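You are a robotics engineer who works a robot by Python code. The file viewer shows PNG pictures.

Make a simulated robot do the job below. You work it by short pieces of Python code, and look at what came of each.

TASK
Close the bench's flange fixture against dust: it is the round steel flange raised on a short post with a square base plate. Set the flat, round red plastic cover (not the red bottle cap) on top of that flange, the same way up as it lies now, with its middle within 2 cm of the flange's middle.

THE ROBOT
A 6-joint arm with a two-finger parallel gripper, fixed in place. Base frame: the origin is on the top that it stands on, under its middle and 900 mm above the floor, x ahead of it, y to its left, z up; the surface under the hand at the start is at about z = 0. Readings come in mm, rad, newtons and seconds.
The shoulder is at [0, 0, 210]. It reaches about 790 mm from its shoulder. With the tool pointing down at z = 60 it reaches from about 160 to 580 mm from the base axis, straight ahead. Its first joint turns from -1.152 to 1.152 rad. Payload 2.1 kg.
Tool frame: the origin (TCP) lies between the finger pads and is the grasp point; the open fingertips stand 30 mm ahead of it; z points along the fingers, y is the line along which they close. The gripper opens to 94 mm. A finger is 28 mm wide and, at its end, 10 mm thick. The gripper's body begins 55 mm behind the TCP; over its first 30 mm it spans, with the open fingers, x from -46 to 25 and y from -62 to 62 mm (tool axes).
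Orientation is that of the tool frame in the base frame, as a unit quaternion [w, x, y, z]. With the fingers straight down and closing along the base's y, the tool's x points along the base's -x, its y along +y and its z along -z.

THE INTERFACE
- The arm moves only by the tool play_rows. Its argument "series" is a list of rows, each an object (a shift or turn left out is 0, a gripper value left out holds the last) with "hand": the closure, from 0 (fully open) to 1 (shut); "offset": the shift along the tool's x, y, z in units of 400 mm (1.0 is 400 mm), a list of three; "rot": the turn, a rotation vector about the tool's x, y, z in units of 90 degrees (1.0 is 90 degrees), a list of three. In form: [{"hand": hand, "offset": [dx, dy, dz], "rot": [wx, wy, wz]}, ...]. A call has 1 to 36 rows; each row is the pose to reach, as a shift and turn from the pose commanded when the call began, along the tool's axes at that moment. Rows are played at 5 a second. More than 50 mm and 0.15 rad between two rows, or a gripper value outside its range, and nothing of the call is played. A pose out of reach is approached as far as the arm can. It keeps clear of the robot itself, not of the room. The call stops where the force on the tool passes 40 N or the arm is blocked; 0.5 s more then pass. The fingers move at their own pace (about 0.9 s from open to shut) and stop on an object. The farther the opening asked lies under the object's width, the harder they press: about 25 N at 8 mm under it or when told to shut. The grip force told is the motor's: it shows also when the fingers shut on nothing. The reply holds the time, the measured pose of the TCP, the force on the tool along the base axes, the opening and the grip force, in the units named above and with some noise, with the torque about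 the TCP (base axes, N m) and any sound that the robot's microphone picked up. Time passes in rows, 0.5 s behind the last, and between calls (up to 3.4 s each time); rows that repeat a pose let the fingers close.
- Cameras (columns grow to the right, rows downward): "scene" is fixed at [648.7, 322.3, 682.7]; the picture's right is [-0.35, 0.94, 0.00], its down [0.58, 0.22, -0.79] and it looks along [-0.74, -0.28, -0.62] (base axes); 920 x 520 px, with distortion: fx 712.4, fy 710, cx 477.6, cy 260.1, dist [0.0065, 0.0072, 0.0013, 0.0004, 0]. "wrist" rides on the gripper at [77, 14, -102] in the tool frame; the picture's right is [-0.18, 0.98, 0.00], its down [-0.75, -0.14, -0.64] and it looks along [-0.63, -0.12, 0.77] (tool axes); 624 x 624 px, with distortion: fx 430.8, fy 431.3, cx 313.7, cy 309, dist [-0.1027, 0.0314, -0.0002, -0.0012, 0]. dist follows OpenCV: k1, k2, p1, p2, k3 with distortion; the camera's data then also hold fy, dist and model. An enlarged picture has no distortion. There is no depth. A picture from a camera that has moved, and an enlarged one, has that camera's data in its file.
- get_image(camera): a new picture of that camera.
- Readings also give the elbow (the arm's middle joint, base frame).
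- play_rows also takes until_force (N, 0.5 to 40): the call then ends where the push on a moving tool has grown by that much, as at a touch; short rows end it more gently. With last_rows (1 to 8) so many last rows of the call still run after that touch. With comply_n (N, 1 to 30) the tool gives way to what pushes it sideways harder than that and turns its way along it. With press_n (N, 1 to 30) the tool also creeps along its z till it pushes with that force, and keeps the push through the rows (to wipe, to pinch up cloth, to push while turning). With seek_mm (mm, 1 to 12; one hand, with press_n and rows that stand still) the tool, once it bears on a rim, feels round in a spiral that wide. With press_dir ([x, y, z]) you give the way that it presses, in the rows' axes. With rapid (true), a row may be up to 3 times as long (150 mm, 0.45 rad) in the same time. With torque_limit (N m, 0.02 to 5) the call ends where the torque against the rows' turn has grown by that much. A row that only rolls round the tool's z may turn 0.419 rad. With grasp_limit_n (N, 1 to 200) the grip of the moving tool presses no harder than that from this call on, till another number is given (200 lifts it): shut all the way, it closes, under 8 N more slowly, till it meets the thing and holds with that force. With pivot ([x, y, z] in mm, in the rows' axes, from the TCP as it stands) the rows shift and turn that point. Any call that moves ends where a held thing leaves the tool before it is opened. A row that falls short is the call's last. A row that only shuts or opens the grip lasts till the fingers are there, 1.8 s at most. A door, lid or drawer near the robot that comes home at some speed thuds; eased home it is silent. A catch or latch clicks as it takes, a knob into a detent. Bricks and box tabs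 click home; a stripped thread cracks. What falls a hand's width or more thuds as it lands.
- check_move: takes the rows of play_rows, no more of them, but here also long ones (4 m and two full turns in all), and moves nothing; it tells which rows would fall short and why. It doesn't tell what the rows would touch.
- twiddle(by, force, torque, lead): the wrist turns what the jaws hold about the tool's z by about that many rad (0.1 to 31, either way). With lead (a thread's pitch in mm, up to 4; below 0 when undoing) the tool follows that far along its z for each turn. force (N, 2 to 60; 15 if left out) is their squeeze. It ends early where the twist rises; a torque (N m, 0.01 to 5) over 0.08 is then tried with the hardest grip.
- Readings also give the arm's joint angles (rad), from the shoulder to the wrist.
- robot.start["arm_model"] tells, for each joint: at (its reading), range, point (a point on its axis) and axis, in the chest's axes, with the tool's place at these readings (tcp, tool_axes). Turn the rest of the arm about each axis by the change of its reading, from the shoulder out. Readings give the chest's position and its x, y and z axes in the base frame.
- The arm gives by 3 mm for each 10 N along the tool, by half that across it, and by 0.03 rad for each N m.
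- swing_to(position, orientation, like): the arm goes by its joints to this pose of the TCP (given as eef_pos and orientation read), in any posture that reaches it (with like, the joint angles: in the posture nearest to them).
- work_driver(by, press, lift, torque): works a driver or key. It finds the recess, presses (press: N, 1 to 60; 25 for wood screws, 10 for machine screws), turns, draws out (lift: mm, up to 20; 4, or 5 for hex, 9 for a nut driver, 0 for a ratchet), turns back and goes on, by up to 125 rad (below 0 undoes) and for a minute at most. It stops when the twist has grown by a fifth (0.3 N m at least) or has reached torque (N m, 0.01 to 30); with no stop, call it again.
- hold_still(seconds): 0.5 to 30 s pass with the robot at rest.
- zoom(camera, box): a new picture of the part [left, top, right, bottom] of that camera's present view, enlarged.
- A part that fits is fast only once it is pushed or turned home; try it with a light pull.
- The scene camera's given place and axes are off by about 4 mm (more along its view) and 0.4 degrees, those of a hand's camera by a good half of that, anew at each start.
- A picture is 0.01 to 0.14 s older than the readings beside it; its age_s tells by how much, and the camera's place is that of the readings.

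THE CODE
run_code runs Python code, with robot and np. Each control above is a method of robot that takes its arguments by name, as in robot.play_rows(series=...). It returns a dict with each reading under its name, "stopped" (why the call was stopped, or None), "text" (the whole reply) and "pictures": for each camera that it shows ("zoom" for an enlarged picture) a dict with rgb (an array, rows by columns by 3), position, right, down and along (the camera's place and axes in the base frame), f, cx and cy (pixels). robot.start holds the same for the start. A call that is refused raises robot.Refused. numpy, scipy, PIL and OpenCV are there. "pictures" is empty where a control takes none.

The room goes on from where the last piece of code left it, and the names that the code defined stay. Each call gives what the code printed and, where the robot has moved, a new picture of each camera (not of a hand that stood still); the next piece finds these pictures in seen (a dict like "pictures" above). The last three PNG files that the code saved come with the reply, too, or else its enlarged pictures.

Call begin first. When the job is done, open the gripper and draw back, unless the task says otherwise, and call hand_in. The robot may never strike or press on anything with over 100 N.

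Request:
begin()

```text
The code runs in /workdir/runs/start0.
time_s: 0.0
eef_pos: [239.1, 300.3, 370.3]
orientation: [0.0, 0.0, 1.0, 0.0]
contact_force: [-0.6, -0.2, -0.5]
moment: [0.0, 0.02, -0.01]
width: 93.9
grip_force: 0.0
joint angles: [-0.901, 0.243, 0.0, 1.098, 0.0, 1.571, 0.901]
elbow: [37.9, 47.9, 452.0]
chest position: [-0.8, -0.1, 210.1]
chest axes: [[1.0, 0.0, 0.0], [0.0, 1.0, 0.0], [0.0, 0.0, 1.0]]
at 0 s; pictures: scene, wrist
```

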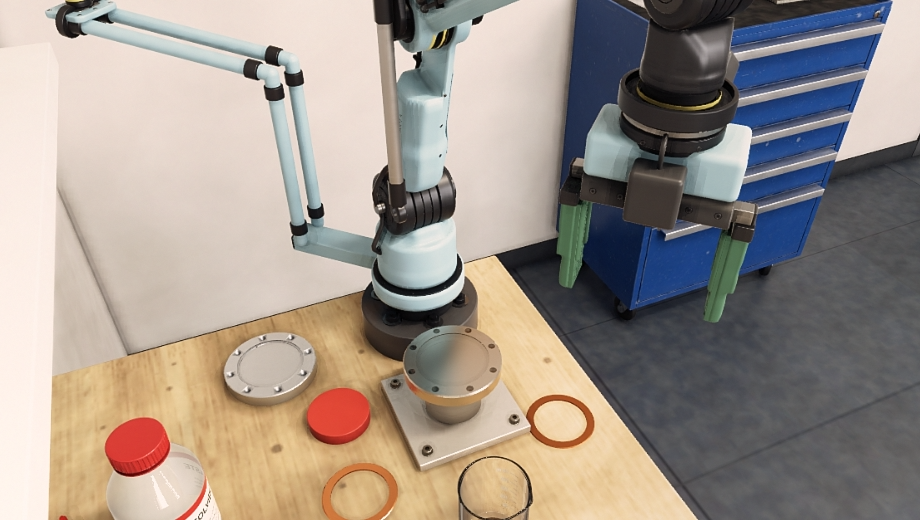

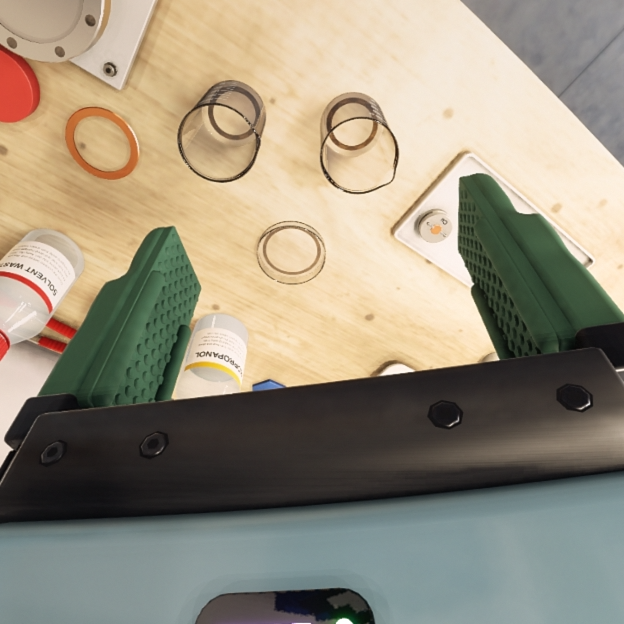

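```python
print({k:v for k,v in robot.start.items() if k not in('pictures','text')})
for c,p in robot.start['pictures'].items():
    print(c,{k:v for k,v in p.items() if k!='rgb'})
z1=robot.zoom(camera='scene',box=[280,290,560,480])
print({k:v for k,v in z1['pictures']['zoom'].items() if k!='rgb'}, z1['pictures']['zoom']['rgb'].shape)
```

```text
{'stopped': None, 'time_s': 0.0, 'eef_pos': [239.1, 300.3, 370.3], 'orientation': [0.0, 0.0, 1.0, 0.0], 'contact_force': [-0.6, -0.2, -0.5], 'moment': [0.0, 0.02, -0.01], 'width': 93.9, 'grip_force': 0.0, 'joint angles': [-0.901, 0.243, 0.0, 1.098, 0.0, 1.571, 0.901], 'elbow': [37.9, 47.9, 452.0], 'chest position': [-0.8, -0.1, 210.1], 'chest axes': [[1.0, 0.0, 0.0], [0.0, 1.0, 0.0], [0.0, 0.0, 1.0]], 'arm_model': {'at': [-0.90007, 0.2419, 0.0, 1.09781, 0.0, 1.5708, 0.89989], 'range': [[-1.11701, 1.11701], [-0.90757, 1.46608], [0.0, 0.0], [0.48869, 2.9147], [-2.86234, 2.86234], [-2.00713, 2.00713], [-3.00197, 3.00197]], 'point': [[0.0, 0.0, -110.0], [0.0, 0.0, 0.0], [11.2, 14.1, 72.8], [37.2, 46.9, 242.7], [175.6, 221.2, 356.6], [237.7, 299.6, 356.6], [237.7, 299.6, 295.6]], 'axis': [[0.0, 0.0, -1.0], [0.0, 0.0, 0.0], [0.0, 0.0, 0.0], [0.0, 0.0, 0.0], [0.6216, 0.7833, 0.0], [-0.7833, 0.6216, 0.0], [0.0, 0.0, -1.0]], 'slides': [False, False, False, False, False, False, False], 'tcp': [237.7, 299.6, 160.6], 'tool_axes': [[-1.0, -0.0001, 0.0], [-0.0001, 1.0, 0.0], [0.0, 0.0, -1.0]]}}
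scene {'position': array([648.7, 322.3, 682.7]), 'right': array([-0.3501,  0.9367,  0.    ]), 'down': array([ 0.5775,  0.2159, -0.7873]), 'along': array([-0.7375, -0.2757, -0.6166]), 'f': 712.4, 'cx': 477.6, 'cy': 260.1, 'fy': 710.0, 'dist': array([0.0065, 0.0072, 0.0013, 0.0004, 0.    ]), 'model': 'radial', 'age_s': 0.071}
wrist {'position': array([161.7, 316. , 472.8]), 'right': array([ 1.833e-01,  9.830e-01, -3.000e-04]), 'down': array([ 0.7536, -0.1403,  0.6422]), 'along': array([ 0.6313, -0.118 , -0.7666]), 'f': 430.8, 'cx': 313.7, 'cy': 309.0, 'fy': 431.3, 'dist': array([-0.1027,  0.0314, -0.0002, -0.0012,  0.    ]), 'model': 'radial', 'age_s': 0.031}
{'position': array([648.7, 322.3, 682.7]), 'right': array([-0.3501,  0.9367,  0.    ]), 'down': array([ 0.5775,  0.2159, -0.7873]), 'along': array([-0.7375, -0.2757, -0.6166]), 'f': 1936.8, 'cx': 616.3, 'cy': -81.3, 'age_s': 0.071} (518, 920, 3)
at 0 s; pictures: 002_zoom.png
```

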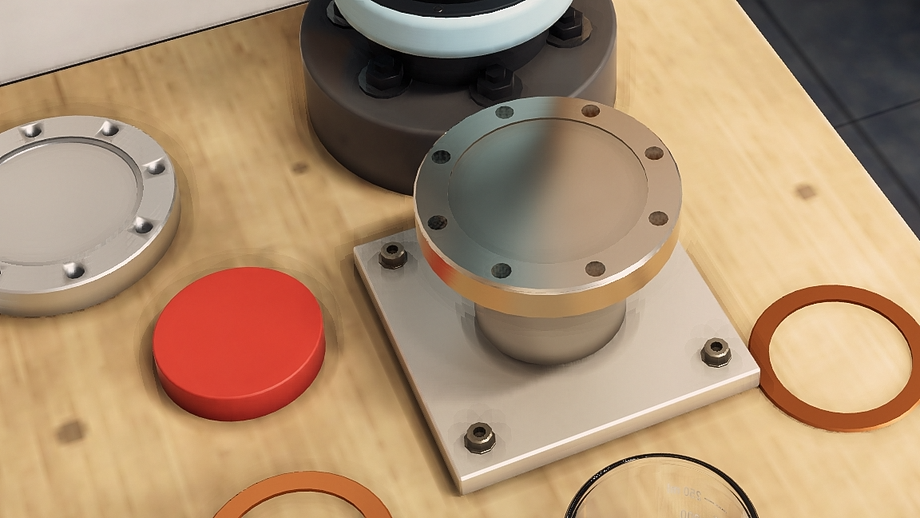

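```python
import cv2
from PIL import Image
from scipy.spatial.transform import Rotation as R
def K_of(p):
    return np.array([[p['f'],0,p['cx']],[0,p.get('fy',p['f']),p['cy']],[0,0,1.]])
def ray(p,u,v):
    d=np.array(p.get('dist',np.zeros(5)),float)
    n=cv2.undistortPoints(np.array([[[u,v]]],float),K_of(p),d)[0,0]
    r=n[0]*np.array(p['right'])+n[1]*np.array(p['down'])+np.array(p['along'])
    return r/np.linalg.norm(r)
def hit(p,u,v,z):
    r=ray(p,u,v);o=np.array(p['position']);return o+r*(z-o[2])/r[2]
def proj(p,P):
    P=np.atleast_2d(P).astype(float)-np.array(p['position'])
    M=np.array([p['right'],p['down'],p['along']])
    c=P@M.T
    d=np.array(p.get('dist',np.zeros(5)),float)
    return cv2.projectPoints(c,np.zeros(3),np.zeros(3),K_of(p),d)[0][:,0]
def tri(obs):
    A=np.zeros((3,3));b=np.zeros(3)
    for p,u,v in obs:
        r=ray(p,u,v);M=np.eye(3)-np.outer(r,r);A+=M;b+=M@np.array(p['position'])
    return np.linalg.solve(A,b)
Z=z1['pictures']['zoom']; S0=robot.start['pictures']['scene'];W0=robot.start['pictures']['wrist']
for z in (0,10,15,20):
    print('cover',z,hit(Z,239,333,z).round(1),np.linalg.norm(hit(Z,153,345,z)-hit(Z,325,321,z)))
for z in (60,70,80,90,100):
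    print('flange',z,hit(Z,548,193,z).round(1),np.linalg.norm(hit(Z,414,200,z)-hit(Z,682,188,z)))
print('plate',[hit(Z,u,v,10).round(1) for u,v in [(355,246),(462,480),(759,372)]])
print('bolt',tri([(Z,479,432),(W0,111,68)]),tri([(Z,716,347),(W0,111,68)]))
print('ring',tri([(S0,360,493),(W0,102,143)]),tri([(S0,560,421),(W0,102,143)]))
print('beaker',tri([(S0,495,490),(W0,219,142)]))
print('bottle',hit(S0,137,441,150),hit(S0,137,441,200))
```

```text
cover 0 [174.1 -36.    0. ] 76.37183124045102
cover 10 [181.  -30.7  10. ] 75.25315786648808
cover 15 [184.5 -28.1  15. ] 74.69382117950657
cover 20 [188.  -25.5  20. ] 74.13448449252513
flange 60 [98.5 84.4 60. ] 118.29662873218003
flange 70 [107.3  88.2  70. ] 116.39689163996584
flange 80 [116.1  92.1  80. ] 114.49715454775155
flange 90 [125.   95.9  90. ] 112.59741745553734
flange 100 [133.8  99.7 100. ] 110.69768036332313
plate [array([116.9,  -5.8,  10. ]), array([216.9,  93.2,  10. ]), array([121.1, 191.1,  10. ])]
bolt [200.26905107 100.26912041  17.00206381] [195.41000647 177.16573199 124.40952333]
ring [270.1524061   50.22705703   3.47188816] [233.37991226 213.32837189 205.64987646]
beaker [270.92588453 204.32214122  92.34913559]
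bottle [ 372.00180664 -113.35866834  150.        ] [397.97310318 -72.46710946 200.        ]
at 0 s; pictures: none, as the robot has not moved
```

```python
def q2R(q): return R.from_quat([q[1],q[2],q[3],q[0]])
def R2q(r):
    q=r.as_quat();return [q[3],q[0],q[1],q[2]]
DOWN=q2R([0,0,1,0])
def ori(yaw): return R.from_euler('z',yaw,degrees=True)*DOWN
st={'p':np.array(robot.start['eef_pos']),'R':q2R(robot.start['orientation'])}
def rows_to(wps,step=30,astep=0.12,hand=None,hold=0):
    p0,R0=st['p'],st['R'];rows=[];pa,Ra=p0,R0
    for pb,Rb in wps:
        pb=np.array(pb,float)
        dr=(Ra.inv()*Rb).as_rotvec()
        n=max(1,int(np.ceil(max(np.linalg.norm(pb-pa)/step,np.linalg.norm(dr)/astep))))
        for i in range(1,n+1):
            t=i/n;p=pa+(pb-pa)*t;Rr=Ra*R.from_rotvec(dr*t)
            r={'offset':(R0.inv().apply(p-p0)/400).tolist(),'rot':((R0.inv()*Rr).as_rotvec()/(np.pi/2)).tolist()}
            if hand is not None:r['hand']=hand
            rows.append(r)
        pa,Ra=pb,Rb
    rows+= [rows[-1]]*hold
    return rows
def show(r):
    print({k:r.get(k) for k in('stopped','time_s','eef_pos','orientation','contact_force','moment','width','grip_force','joint angles','elbow')})
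def go(wps,step=30,astep=0.12,hand=None,hold=0,**kw):
    r=robot.play_rows(series=rows_to(wps,step,astep,hand,hold),**kw)
    if r['stopped'] is None and np.linalg.norm(np.array(r['eef_pos'])-wps[-1][0])<4:
        st['p']=np.array(wps[-1][0],float);st['R']=wps[-1][1]
    else:
        st['p']=np.array(r['eef_pos']);st['R']=q2R(r['orientation'])
    print(r['text']);return r
def chk(wps):
    r=robot.check_move(series=rows_to(wps,step=1000,astep=1.0));print(r['text'])
for yaw in (0,40,90,130,-50,180):
    print('yaw',yaw)
    chk([([239,200,300],ori(yaw/2)),([200,150,250],ori(yaw)),([120,95,180],ori(yaw)),([120,95,110],ori(yaw))])
print('blank',hit(S0,270,364,15))
```

```text
yaw 0
every row is in reach
yaw 40
every row is in reach
yaw 90
every row is in reach
yaw 130
every row is in reach
yaw -50
every row is in reach
yaw 180
would fall short: row 4, 5 (row 4: joint 6 at its end (1 is at the shoulder); short by 6.0 mm and 0.768 rad; another posture of the arm reaches the last pose)
blank [ 145.63894121 -149.46936729   15.        ]
at 0 s; pictures: scene, wrist
```

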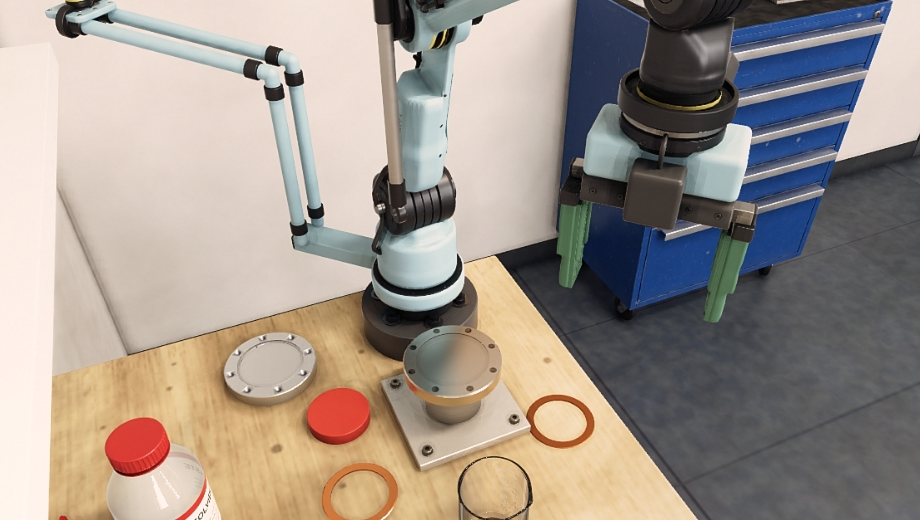

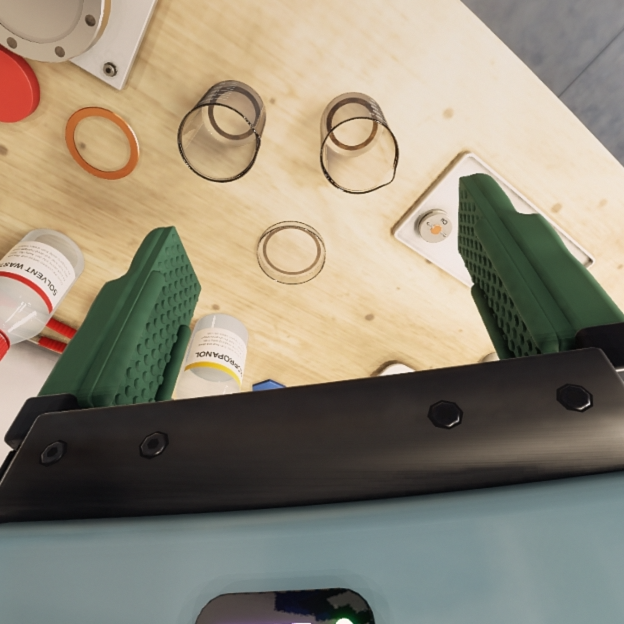

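```python
wps=[([250,200,340],ori(80)),([260,70,290],ori(160))]
chk(wps)
r=go(wps,hold=2)
```

```text
every row is in reach
time_s: 5.3
eef_pos: [259.5, 70.6, 287.6]
orientation: [-0.002, 0.985, -0.172, 0.0]
contact_force: [0.4, -0.1, 0.0]
mean force: [-0.06, 0.06, -0.18]
moment: [-0.01, 0.0, -0.01]
width: 93.9
grip_force: 0.0
joint angles: [-0.262, -0.323, 0.0, 1.421, 0.003, 1.569, -2.532]
elbow: [-76.8, -20.1, 448.0]
joints allow a turn about the tool's z of: [5.411, -0.349]
chest position: [-0.8, -0.1, 210.1]
chest axes: [[1.0, 0.0, 0.0], [0.0, 1.0, 0.0], [0.0, 0.0, 1.0]]
at 5 s; pictures: scene, wrist
```

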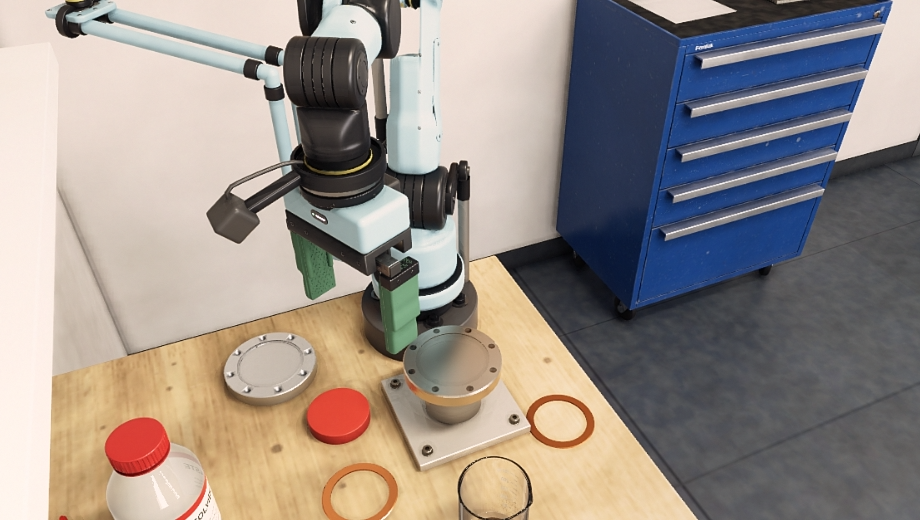

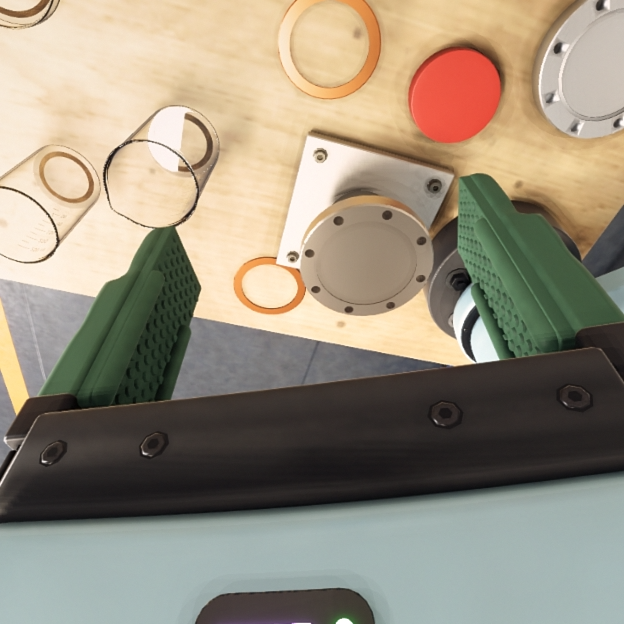

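```python
W1=seen['wrist'];S1=seen['scene']
zf=robot.zoom(camera='wrist',box=[280,170,460,350])['pictures']['zoom']
zc=robot.zoom(camera='wrist',box=[385,25,525,165])['pictures']['zoom']
for p in (W1,zf,zc): print({k:v for k,v in p.items() if k!='rgb'},p['rgb'].shape)
```

```text
{'position': array([325.8,  31.9, 390. ]), 'right': array([-0.5069, -0.8621, -0.0028]), 'down': array([-0.6616,  0.3868,  0.6423]), 'along': array([-0.5526,  0.3274, -0.7664]), 'f': 430.8, 'cx': 313.7, 'cy': 309.0, 'fy': 431.3, 'dist': array([-0.1027,  0.0314, -0.0002, -0.0012,  0.    ]), 'model': 'radial', 'age_s': 0.038} (624, 624, 3)
{'position': array([325.8,  31.9, 390. ]), 'right': array([-0.5069, -0.8621, -0.0028]), 'down': array([-0.6616,  0.3868,  0.6423]), 'along': array([-0.5526,  0.3274, -0.7664]), 'f': 1462.3, 'cx': 115.2, 'cy': 482.4, 'age_s': 0.038} (624, 624, 3)
{'position': array([325.8,  31.9, 390. ]), 'right': array([-0.5069, -0.8621, -0.0028]), 'down': array([-0.6616,  0.3868,  0.6423]), 'along': array([-0.5526,  0.3274, -0.7664]), 'f': 1721.0, 'cx': -283.1, 'cy': 1206.7, 'age_s': 0.038} (624, 624, 3)
at 5 s; pictures: 013_zoom.png, 014_zoom.png
```

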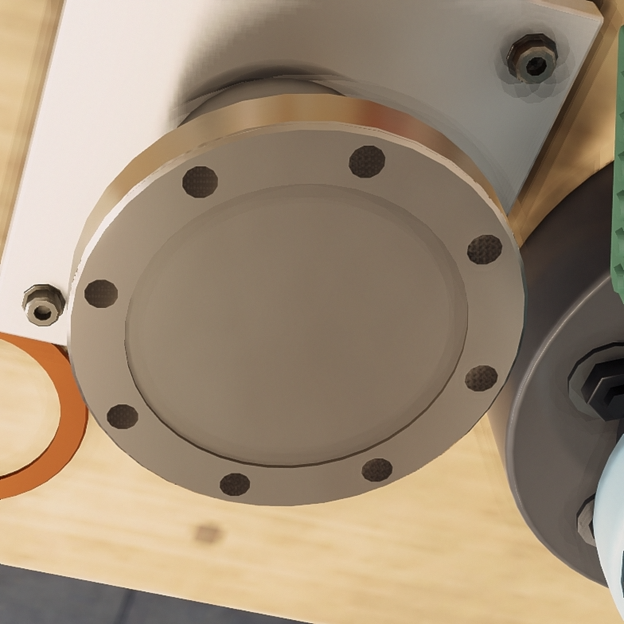

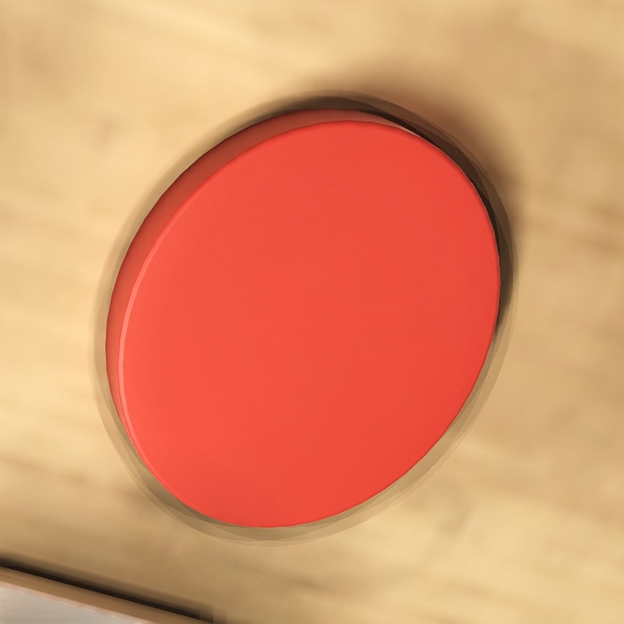

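```python
from scipy.optimize import least_squares
hw=[(200,182),(367,161),(484,249),(481,378),(377,469),(234,484),(122,416),(101,294)]
hs=[(504,112),(590,111),(654,153),(658,218),(595,269),(501,270),(437,222),(440,157)]
def circ(P):
    P=np.array(P)[:,:2];A=np.c_[2*P,np.ones(len(P))];s=np.linalg.lstsq(A,(P**2).sum(1),rcond=None)[0]
    rr=np.sqrt(s[2]+s[0]**2+s[1]**2);return s[:2].round(1),round(rr,1),round(np.std(np.linalg.norm(P-s[:2],axis=1)),2)
for z in (70,80,85,90,95,100):
    print(z,circ([hit(zf,u,v,z) for u,v in hw]),circ([hit(Z,u,v,z) for u,v in hs]))
cw=[(122,370),(135,290),(180,208),(250,148),(345,121),(430,143),(485,200),(500,285),(480,370),(420,460),(340,512),(260,527),(180,503),(135,440)]
cs=[(153,345),(170,300),(205,275),(250,266),(295,277),(322,308),(320,345),(290,380),(230,398),(180,387)]
for z in (10,15,20,25):
    print(z,circ([hit(zc,u,v,z) for u,v in cw]),circ([hit(Z,u,v,z) for u,v in cs]))
print('bolts',tri([(Z,479,434),(W1,320,155)]),tri([(Z,392,251),(zf,537,65)]),tri([(Z,716,347),(zf,42,312)]))
print('ring',tri([(S0,360,493),(W1,329,44)]),tri([(S0,560,421),(W1,270,286)]))
```

```text
70 (array([114.4, 102.2]), np.float64(52.6), np.float64(0.09)) (array([104. ,  86.6]), np.float64(51.3), np.float64(0.26))
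80 (array([121., 100.]), np.float64(51.0), np.float64(0.09)) (array([112.9,  90.5]), np.float64(50.4), np.float64(0.25))
85 (array([124.3,  98.9]), np.float64(50.2), np.float64(0.09)) (array([117.4,  92.4]), np.float64(50.0), np.float64(0.25))
90 (array([127.6,  97.8]), np.float64(49.3), np.float64(0.09)) (array([121.8,  94.3]), np.float64(49.6), np.float64(0.25))
95 (array([130.9,  96.7]), np.float64(48.5), np.float64(0.09)) (array([126.3,  96.3]), np.float64(49.2), np.float64(0.25))
100 (array([134.2,  95.6]), np.float64(47.7), np.float64(0.08)) (array([130.7,  98.2]), np.float64(48.8), np.float64(0.25))
10 (array([189.2, -25. ]), np.float64(37.5), np.float64(0.29)) (array([179.5, -31.6]), np.float64(37.6), np.float64(0.3))
15 (array([191. , -24.3]), np.float64(37.0), np.float64(0.29)) (array([183., -29.]), np.float64(37.3), np.float64(0.3))
20 (array([192.8, -23.5]), np.float64(36.5), np.float64(0.29)) (array([186.5, -26.3]), np.float64(37.0), np.float64(0.3))
25 (array([194.6, -22.8]), np.float64(36.0), np.float64(0.28)) (array([190. , -23.7]), np.float64(36.8), np.float64(0.3))
bolts [208.05056846  96.16993195  28.75137698] [131.34822225  20.57420978  30.24898524] [130.14476411 173.02811802  27.3536589 ]
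ring [277.3702811   48.35261344  18.92653867] [101.35296013 221.19770522   7.83009257]
at 5 s; pictures: none, as the robot has not moved
```

```python
wps=[([170,150,230],ori(190))]
chk(wps)
r=go(wps,hold=3)
W2=robot.get_image(camera='wrist')['pictures']['wrist']
```

```text
every row is in reach
time_s: 7.0
eef_pos: [169.9, 150.3, 230.1]
orientation: [-0.001, 0.996, 0.085, 0.001]
contact_force: [0.1, 0.0, 0.1]
mean force: [-0.57, 0.24, -0.39]
moment: [0.0, -0.03, -0.02]
width: 93.9
grip_force: 0.1
joint angles: [-0.726, -0.517, 0.0, 1.576, 0.002, 1.569, -2.587]
elbow: [-93.0, -84.1, 426.2]
joints allow a turn about the tool's z of: [5.585, -0.349]
chest position: [-0.8, -0.1, 210.1]
chest axes: [[1.0, 0.0, 0.0], [0.0, 1.0, 0.0], [0.0, 0.0, 1.0]]
at 7 s; pictures: scene, wrist
```

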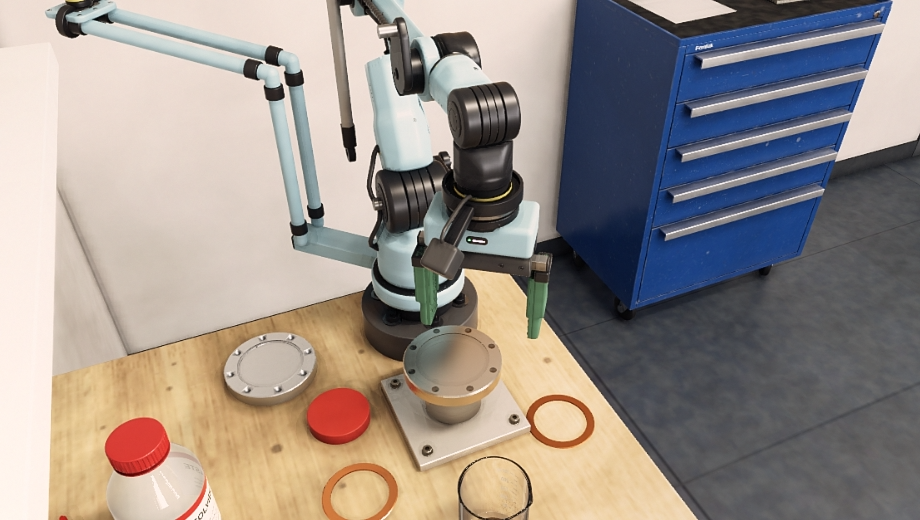

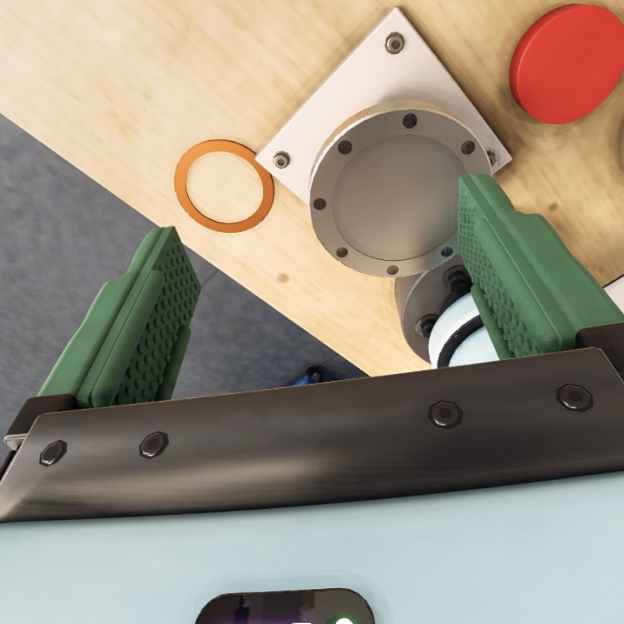

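```python
h2=[(345,147.5),(410,121),(468.5,147.5),(446,251),(392,270),(342,252.5),(319.5,204)]
for z in (70,75,80,85,90,95):
    print(z,circ([hit(zf,u,v,z) for u,v in hw]),circ([hit(W2,u,v,z) for u,v in h2]))
print('bolts',tri([(W2,395,42),(W1,320,155)]),tri([(W2,281,160),(zf,42,312)]),tri([(W2,395,42),(W0,111,68)]))
print('ring',tri([(W2,224,186),(W1,270,286)]),tri([(W0,102,143),(W1,329,44)]))
wps=[([215,60,220],ori(160)),([200,-32,150],ori(140))]
chk(wps)
r=go(wps,hold=3)
W3=robot.get_image(camera='wrist')['pictures']['wrist']
```

```text
70 (array([114.4, 102.2]), np.float64(52.6), np.float64(0.09)) (array([118.8,  96. ]), np.float64(53.5), np.float64(0.36))
75 (array([117.7, 101.1]), np.float64(51.8), np.float64(0.09)) (array([121.2,  97.1]), np.float64(52.5), np.float64(0.35))
80 (array([121., 100.]), np.float64(51.0), np.float64(0.09)) (array([123.7,  98.1]), np.float64(51.5), np.float64(0.34))
85 (array([124.3,  98.9]), np.float64(50.2), np.float64(0.09)) (array([126.1,  99.2]), np.float64(50.5), np.float64(0.34))
90 (array([127.6,  97.8]), np.float64(49.3), np.float64(0.09)) (array([128.5, 100.2]), np.float64(49.4), np.float64(0.33))
95 (array([130.9,  96.7]), np.float64(48.5), np.float64(0.09)) (array([131. , 101.2]), np.float64(48.4), np.float64(0.32))
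bolts [205.85718968  98.37619413  13.10783869] [127.01674799 177.34000438  15.58500681] [203.62891123  94.78959269 -12.93370547]
ring [ 96.58268791 228.39186241  -7.43823368] [274.42885872  48.54474407 -13.43439715]
every row is in reach
time_s: 9.8
eef_pos: [199.3, -32.0, 150.8]
orientation: [0.001, 0.939, -0.343, -0.001]
contact_force: [-0.6, 0.2, -0.8]
mean force: [-0.19, -0.23, 0.14]
moment: [0.0, 0.0, -0.03]
width: 93.9
grip_force: 0.1
joint angles: [0.159, -0.581, 0.0, 1.861, -0.002, 1.573, -2.601]
elbow: [-136.4, 21.6, 417.2]
joints allow a turn about the tool's z of: [5.585, -0.349]
chest position: [-0.8, -0.1, 210.1]
chest axes: [[1.0, 0.0, 0.0], [0.0, 1.0, 0.0], [0.0, 0.0, 1.0]]
at 10 s; pictures: scene, wrist
```

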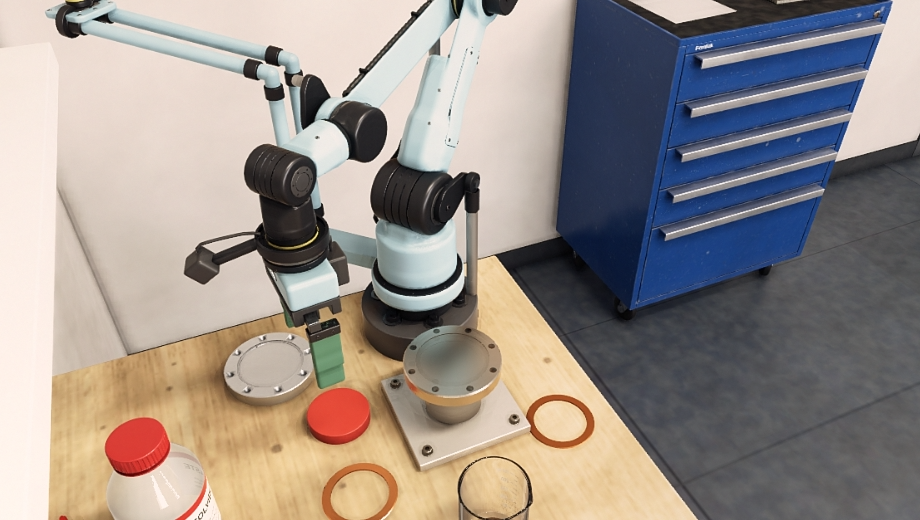

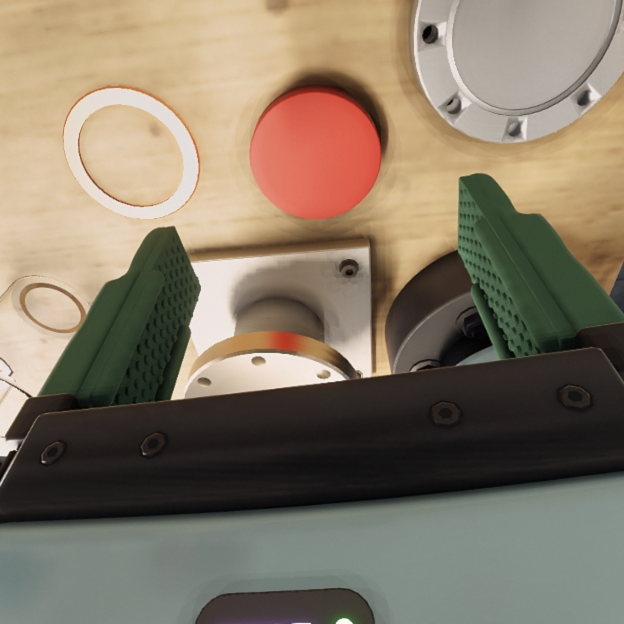

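```python
z3=robot.zoom(camera='wrist',box=[230,70,400,240])['pictures']['zoom']
def redcont(p,seed):
    im=p['rgb'].astype(float)
    m=((im[...,0]>1.7*im[...,1])&(im[...,0]>90)&(im[...,1]<1.45*im[...,2]+10)).astype(np.uint8)
    n,l=cv2.connectedComponents(m);m=(l==l[seed[1],seed[0]]).astype(np.uint8)
    c=max(cv2.findContours(m,cv2.RETR_EXTERNAL,cv2.CHAIN_APPROX_NONE)[0],key=len)[:,0]
    return cv2.convexHull(c)[:,0].astype(float)
views=[(zc,redcont(zc,(310,320)),'w'),(z3,redcont(z3,(310,320)),'w'),(Z,redcont(Z,(239,333)),'s')]
def adj(p,x):
    q=dict(p);M=np.array([p['right'],p['down'],p['along']]).T
    q['position']=np.array(p['position'])+M@x[:3];M2=M@R.from_rotvec(x[3:]).as_matrix()
    q['right'],q['down'],q['along']=M2.T;return q
th=np.linspace(0,2*np.pi,180,endpoint=False)
pts={'b1':[(W0,111,68,'w'),(W1,320,155,'w'),(W2,395,42,'w'),(Z,479,431,'s')],
     'b2':[(zf,537,65,'w'),(W3,349,270,'w'),(Z,392,249,'s')],
     'b3':[(zf,42,312,'w'),(W2,281,160,'w'),(Z,716,346,'s')]}
def res(x):
    e={'w':x[:6],'s':x[6:12]};out=list(x[:3]/1.5)+list(x[3:6]/0.003)+list(x[6:9]/3.5)+list(x[9:12]/0.005)
    cx,cy,zb,zt,cr=x[12:17];fx,fy,fz,fr,fa=x[17:22]
    for p,c,k in views:
        q=adj(p,e[k])
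        P=np.r_[np.c_[cx+cr*np.cos(th),cy+cr*np.sin(th),0*th+zb],np.c_[cx+cr*np.cos(th),cy+cr*np.sin(th),0*th+zt]]
        uv=proj(q,P);a=np.linspace(0,2*np.pi,16,endpoint=False);D=np.c_[np.cos(a),np.sin(a)]
        out+=list(((uv@D.T).max(0)-(c@D.T).max(0))/(p['f']/430*1.5))
    H=np.c_[fx+fr*np.cos(fa+np.arange(8)*np.pi/4),fy+fr*np.sin(fa+np.arange(8)*np.pi/4),np.zeros(8)+fz]
    for p,h,k in [(zf,hw,'w'),(W2,h2,'w'),(Z,hs,'s'),(W3,[(204,381),(259,361),(323,374)],'w')]:
        uv=proj(adj(p,e[k]),H)
        for u in h:
            d=uv-np.array(u);out+=list(d[np.argmin((d**2).sum(1))]/(p['f']/430*1.5))
    for i,(n,ob) in enumerate(pts.items()):
        for p,u,v,k in ob: out+=list((proj(adj(p,e[k]),x[22+3*i:25+3*i])[0]-[u,v])/(p['f']/430*1.5))
    out.append(zb/2)
    return np.array(out)
a0=hit(zf,*hw[0],85)-[124.3,98.9,85]
x0=np.r_[np.zeros(12),190,-25,0,15,37,125,98,85,50,np.arctan2(a0[1],a0[0]),205,98,15,128,20,15,127,177,15]
s=least_squares(res,x0,x_scale=np.r_[[1]*3,[.002]*3,[1]*3,[.002]*3,[1]*9,.02,[1]*9]);x=s.x
np.set_printoptions(suppress=True,precision=3)
print('cam',x[:12]);print('cover',x[12:17]);print('flange',x[17:22]);print(x[22:]);print(np.sqrt(np.mean(s.fun**2)))
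for z in (10,15,20):print(z,circ([hit(z3,u,v,z) for u,v in views[1][1]]))
print('blank edge',[hit(W3,u,v,17).round(0) for u,v in [(412,50),(425,100),(460,132),(515,143),(570,130)]])
```

```text
cam [-0.864  0.713  1.631 -0.003 -0.004 -0.002  2.513  1.991 -2.501 -0.005
  0.003 -0.002]
cover [190.581 -19.889   1.376  16.098  36.944]
flange [125.751 101.894  88.701  49.619  -0.002]
[203.975 101.683  13.25  125.806  23.351  17.689 126.926 179.781  18.868]
0.36916068836423366
10 (array([189.8, -22.2]), np.float64(38.8), np.float64(0.59))
15 (array([191. , -23.6]), np.float64(38.0), np.float64(0.58))
20 (array([192.2, -25. ]), np.float64(37.2), np.float64(0.56))
blank edge [array([190., -97.,  17.]), array([167., -85.,  17.]), array([140., -87.,  17.]), array([ 111., -103.,   17.]), array([  94., -129.,   17.])]
at 10 s; pictures: 023_zoom.png
```

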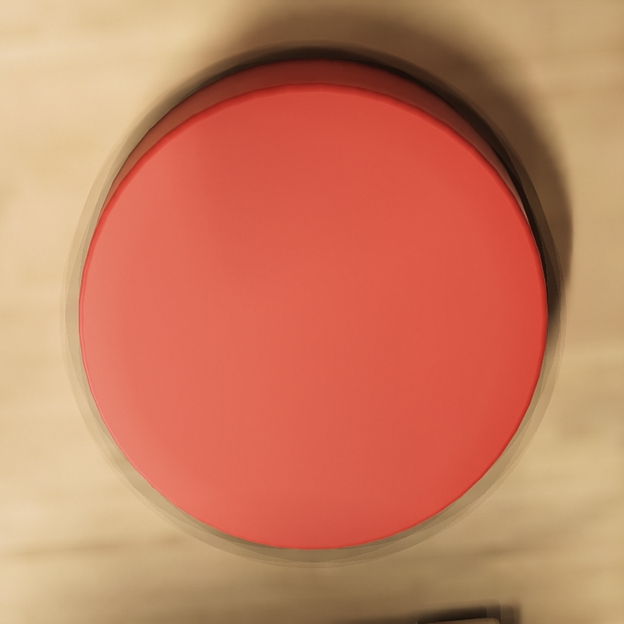

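```python
wps=[([191,-21,120],ori(135)),([191,-21,60],ori(135))]
chk(wps+[([191,-21,32],ori(135))])
r=go(wps,step=20,hold=3)
W4=robot.get_image(camera='wrist')['pictures']['wrist']
```

```text
every row is in reach
time_s: 11.4
eef_pos: [189.5, -19.9, 61.4]
orientation: [0.002, 0.925, -0.381, -0.001]
contact_force: [0.7, -0.4, 0.3]
mean force: [0.0, -0.06, -0.7]
moment: [0.01, -0.02, 0.02]
width: 93.9
grip_force: 0.0
joint angles: [0.101, -0.267, 0.0, 2.464, -0.002, 1.573, -2.461]
elbow: [-66.7, 7.6, 451.8]
joints allow a turn about the tool's z of: [5.411, -0.524]
chest position: [-0.8, -0.1, 210.1]
chest axes: [[1.0, 0.0, 0.0], [0.0, 1.0, 0.0], [0.0, 0.0, 1.0]]
at 11 s; pictures: scene, wrist
```

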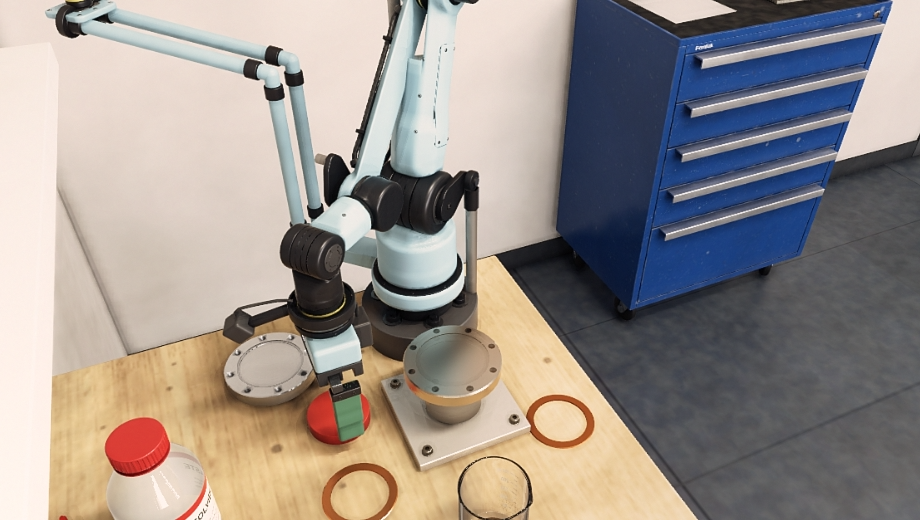

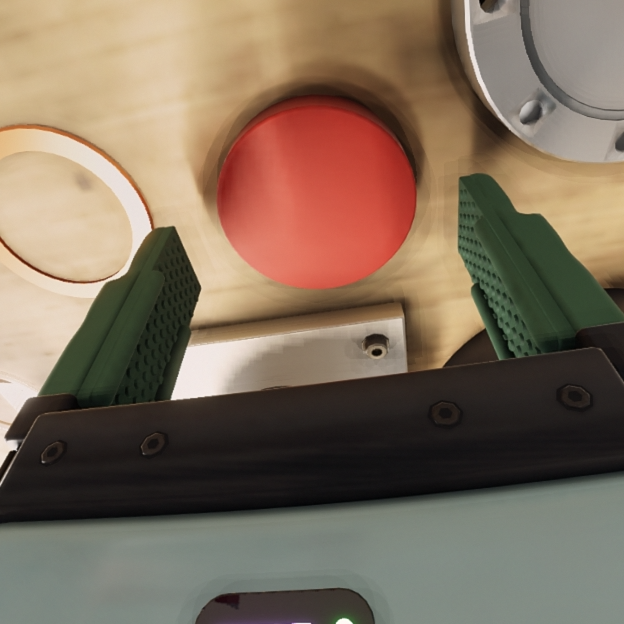

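```python
c4=redcont(W4,(316,200))
for e in (np.zeros(6),x[:6]):
    q=adj(W4,e)
    def rs(y):
        cx,cy,cr=y
        P=np.r_[np.c_[cx+cr*np.cos(th),cy+cr*np.sin(th),0*th+0.5],np.c_[cx+cr*np.cos(th),cy+cr*np.sin(th),0*th+15.5]]
        uv=proj(q,P);a=np.linspace(0,2*np.pi,16,endpoint=False);D=np.c_[np.cos(a),np.sin(a)]
        return (uv@D.T).max(0)-(c4@D.T).max(0)
    t=least_squares(rs,[191,-21,37]);print(t.x,np.abs(t.fun).max())
    # fingertip inner corners
    print([hit(q,u,v,31).round(1) for u,v in [(174,227),(200,288),(459,178),(458,250)]])
```

```text
[189.227 -21.284  37.001] 3.1292111299143794
[array([231.1,   5.3,  31. ]), array([212.1,  24.5,  31. ]), array([162.4, -63.7,  31. ]), array([142.5, -44.1,  31. ])]
[189.507 -18.841  36.876] 3.0635069054350303
[array([231.2,   7.5,  31. ]), array([212.3,  26.8,  31. ]), array([162.9, -61.2,  31. ]), array([143.1, -41.7,  31. ])]
at 11 s; pictures: none, as the robot has not moved
```

```python
r=go([([191.5,-21.5,32.5],ori(135))],step=5,hold=2,until_force=5)
```

```text
time_s: 13.2
eef_pos: [189.9, -21.7, 33.3]
orientation: [0.002, 0.925, -0.381, -0.001]
contact_force: [0.2, -0.3, -0.7]
mean force: [-0.31, 0.2, -0.1]
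moment: [-0.03, -0.01, -0.03]
width: 93.9
grip_force: 0.1
joint angles: [0.113, -0.021, 0.0, 2.744, -0.002, 1.573, -2.473]
elbow: [-4.4, 2.0, 461.1]
joints allow a turn about the tool's z of: [5.411, -0.524]
chest position: [-0.8, -0.1, 210.1]
chest axes: [[1.0, 0.0, 0.0], [0.0, 1.0, 0.0], [0.0, 0.0, 1.0]]
at 13 s; pictures: scene, wrist
```

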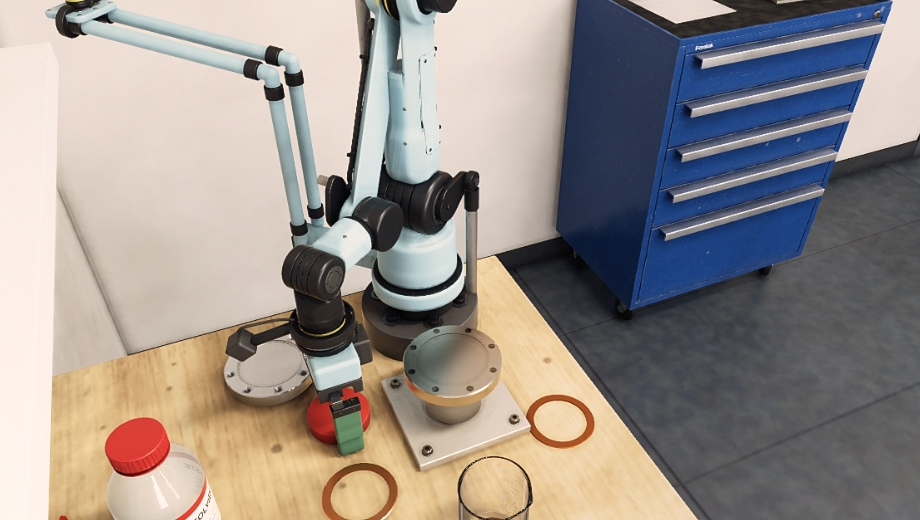

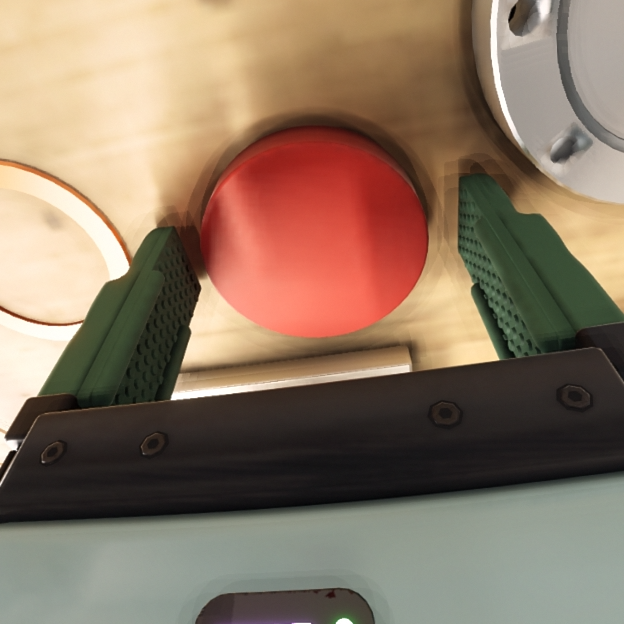

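```python
r=robot.play_rows(series=[{'hand':1.0}]*6,grasp_limit_n=15);print(r['text'])
```

```text
time_s: 15.6
eef_pos: [189.9, -21.7, 33.3]
orientation: [0.002, 0.925, -0.381, -0.001]
contact_force: [0.0, -0.5, 0.5]
mean force: [0.13, 0.02, 0.02]
moment: [-0.02, -0.01, -0.02]
width: 73.7
grip_force: 14.0
joint angles: [0.113, -0.021, 0.0, 2.744, -0.002, 1.573, -2.473]
elbow: [-4.4, 2.0, 461.1]
joints allow a turn about the tool's z of: [5.411, -0.524]
chest position: [-0.8, -0.1, 210.1]
chest axes: [[1.0, 0.0, 0.0], [0.0, 1.0, 0.0], [0.0, 0.0, 1.0]]
at 16 s; pictures: scene, wrist
```

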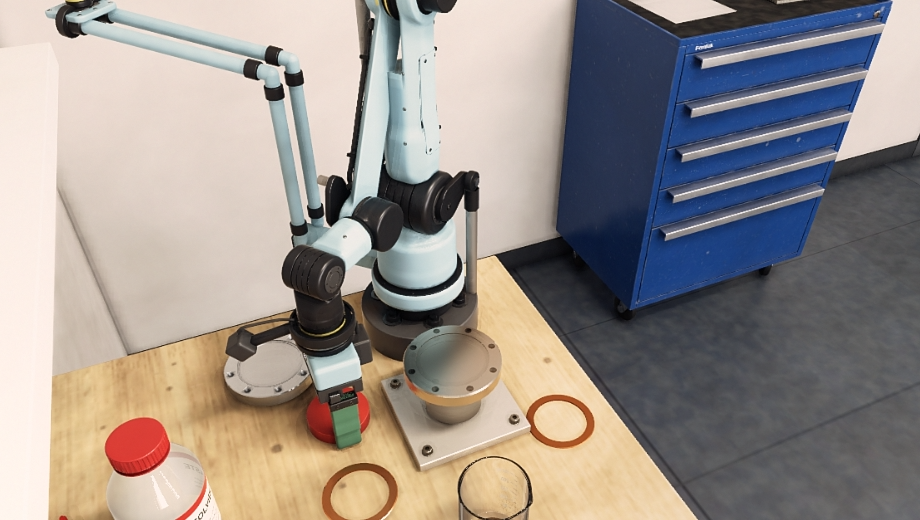

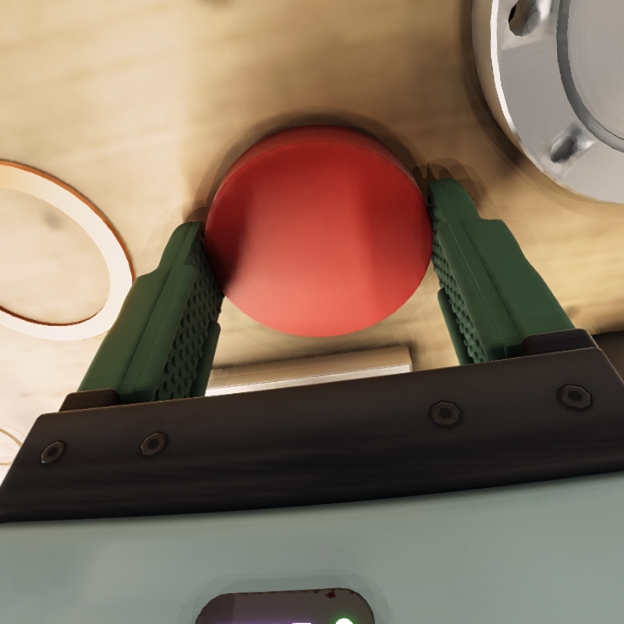

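```python
r=go([([191.5,-21.5,50],ori(135)),([191.5,-21.5,165],ori(135))],step=12,hold=3)
W5=robot.get_image(camera='wrist')['pictures']['wrist']
chk([([175,55,165],ori(160)),([126,101,165],ori(180)),([126,101,112],ori(180))])
```

```text
time_s: 18.7
eef_pos: [190.1, -21.8, 165.6]
orientation: [0.002, 0.925, -0.381, -0.001]
contact_force: [0.1, 0.5, -0.2]
mean force: [-0.02, -0.07, -0.08]
moment: [0.01, -0.01, 0.04]
width: 73.7
grip_force: 14.4
joint angles: [0.113, -0.661, 0.0, 1.754, -0.002, 1.574, -2.473]
elbow: [-150.4, 14.6, 408.9]
joints allow a turn about the tool's z of: [5.411, -0.524]
chest position: [-0.8, -0.1, 210.1]
chest axes: [[1.0, 0.0, 0.0], [0.0, 1.0, 0.0], [0.0, 0.0, 1.0]]
every row is in reach
at 19 s; pictures: scene, wrist
```

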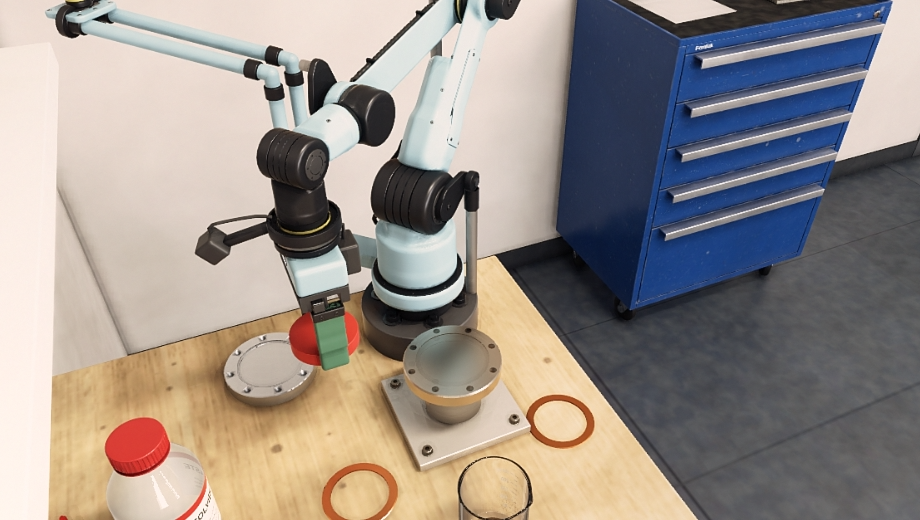

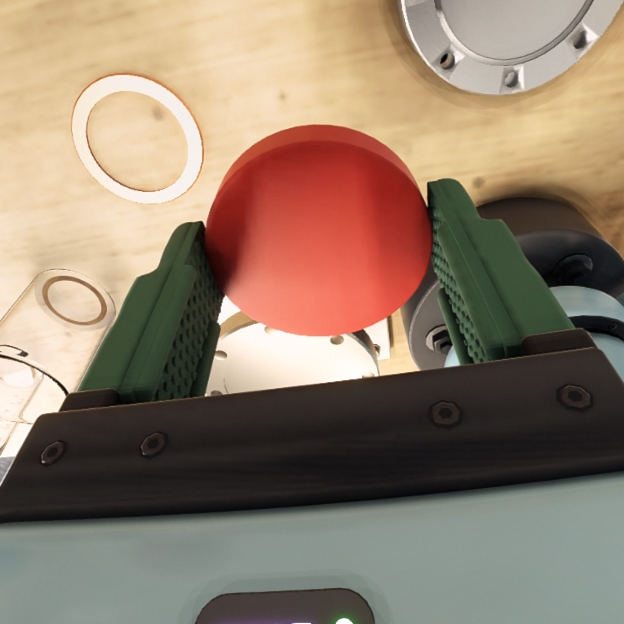

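```python
r=go([([175,55,165],ori(160)),([126.5,101,165],ori(180)),([126.5,101,145],ori(180))],step=14,astep=0.08,hold=3)
W6=robot.get_image(camera='wrist')['pictures']['wrist']
z6=robot.zoom(camera='scene',box=[360,280,560,440])['pictures']['zoom']
```

```text
time_s: 22.0
eef_pos: [127.2, 100.2, 142.8]
orientation: [0.001, 1.0, 0.001, -0.001]
contact_force: [-0.5, 0.1, -0.1]
mean force: [-0.06, 0.13, -0.37]
moment: [0.0, 0.0, 0.01]
width: 73.7
grip_force: 14.8
joint angles: [-0.67, -0.834, 0.0, 1.724, 0.0, 1.573, -2.473]
elbow: [-145.6, -114.2, 378.5]
joints allow a turn about the tool's z of: [5.411, -0.524]
chest position: [-0.8, -0.1, 210.1]
chest axes: [[1.0, 0.0, 0.0], [0.0, 1.0, 0.0], [0.0, 0.0, 1.0]]
at 22 s; pictures: scene, wrist, 038_zoom.png
```

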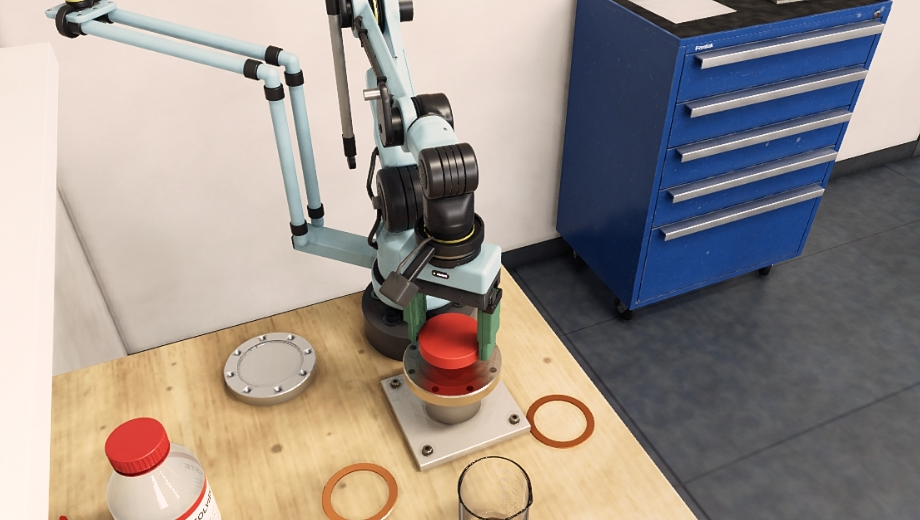

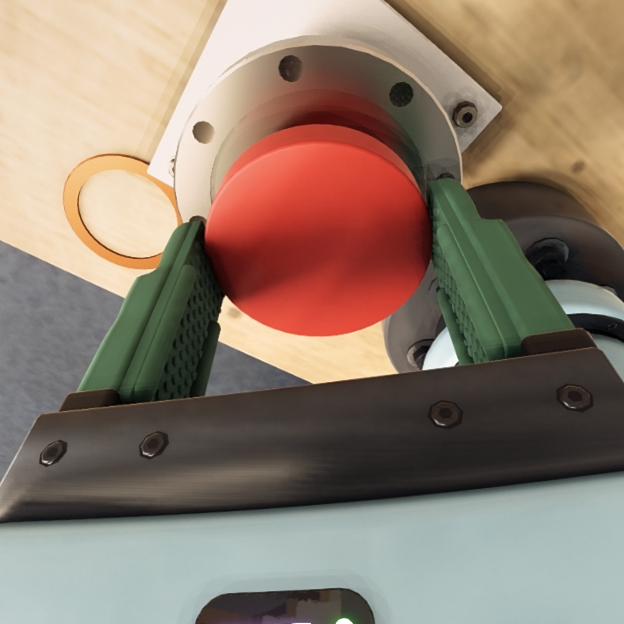

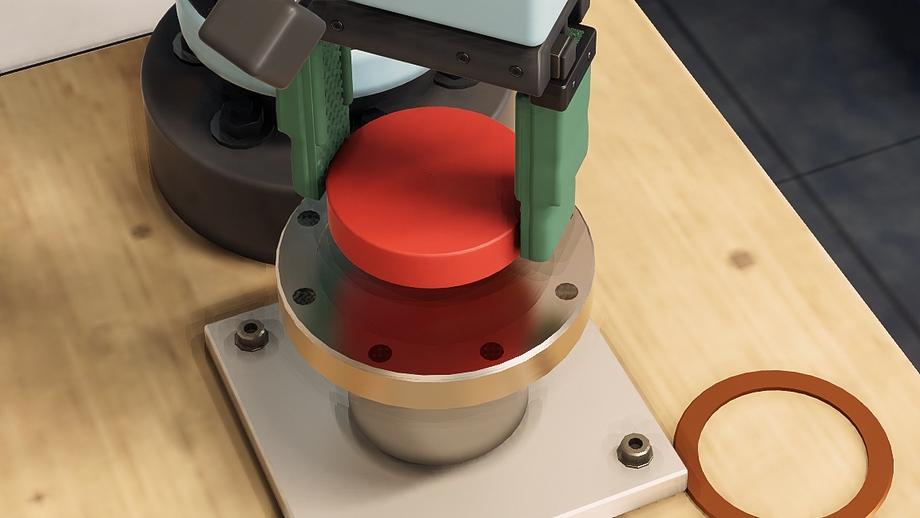

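```python
def fitcyl(q,c,zb,h=15,x0=(126,101,37)):
    a=np.linspace(0,2*np.pi,16,endpoint=False);D=np.c_[np.cos(a),np.sin(a)]
    def rs(y):
        cx,cy,cr=y
        P=np.r_[np.c_[cx+cr*np.cos(th),cy+cr*np.sin(th),0*th+zb],np.c_[cx+cr*np.cos(th),cy+cr*np.sin(th),0*th+zb+h]]
        return (proj(q,P)@D.T).max(0)-(c@D.T).max(0)
    t=least_squares(rs,x0);return t.x,np.abs(t.fun).max()
q=adj(W6,x[:6])
print('cover wrist',fitcyl(q,redcont(W5,(316,230)),142.8-33.3+0.5))
for z in (85,87,89,91):
    print(z,'holes',[hit(q,u,v,z)[:2].round(1) for u,v in [(203.5,131.5),(290,68.5),(401,94.5)]],circ([hit(q,u,v,z) for u,v in [(203.5,131.5),(290,68.5),(401,94.5)]]),
     'rim',circ([hit(q,u,v,z) for u,v in [(175,200),(180,150),(215,88),(260,55),(315,44),(380,58),(430,97),(461,165)]]))
qs=adj(z6,x[6:12])
top=[(327,182),(345,140),(385,114),(435,106),(490,118),(515,132),(515,226),(480,248),(430,256),(370,242),(338,215)]
print('cover scene',circ([hit(qs,u,v,125.5) for u,v in top]))
print('flange scene',circ([hit(qs,u,v,88.5) for u,v in [(308,218),(304,297),(380,353),(491,351),(567,291)]]))
```

```text
cover wrist (array([125.184, 101.459,  36.873]), np.float64(2.4478527730229445))
85 holes [array([159.7, 138. ]), array([174.4, 102.3]), array([159.4,  66.1])] (array([123.3, 102.2]), np.float64(51.1), np.float64(0.0)) rim (array([123.1, 102. ]), np.float64(57.5), np.float64(0.43))
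87 holes [array([160.2, 137.4]), array([174.7, 102.2]), array([159.9,  66.4])] (array([124.3, 102. ]), np.float64(50.4), np.float64(0.0)) rim (array([124.1, 101.8]), np.float64(56.7), np.float64(0.43))
89 holes [array([160.7, 136.8]), array([175., 102.]), array([160.5,  66.6])] (array([125.3, 101.8]), np.float64(49.8), np.float64(0.0)) rim (array([125.1, 101.7]), np.float64(56.0), np.float64(0.42))
91 holes [array([161.2, 136.2]), array([175.4, 101.8]), array([161. ,  66.9])] (array([126.2, 101.7]), np.float64(49.1), np.float64(0.0)) rim (array([126.1, 101.5]), np.float64(55.3), np.float64(0.42))
cover scene (array([126.3, 101.6]), np.float64(36.6), np.float64(0.27))
flange scene (array([126.3, 101.8]), np.float64(49.6), np.float64(0.06))
at 22 s; pictures: none, as the robot has not moved
```

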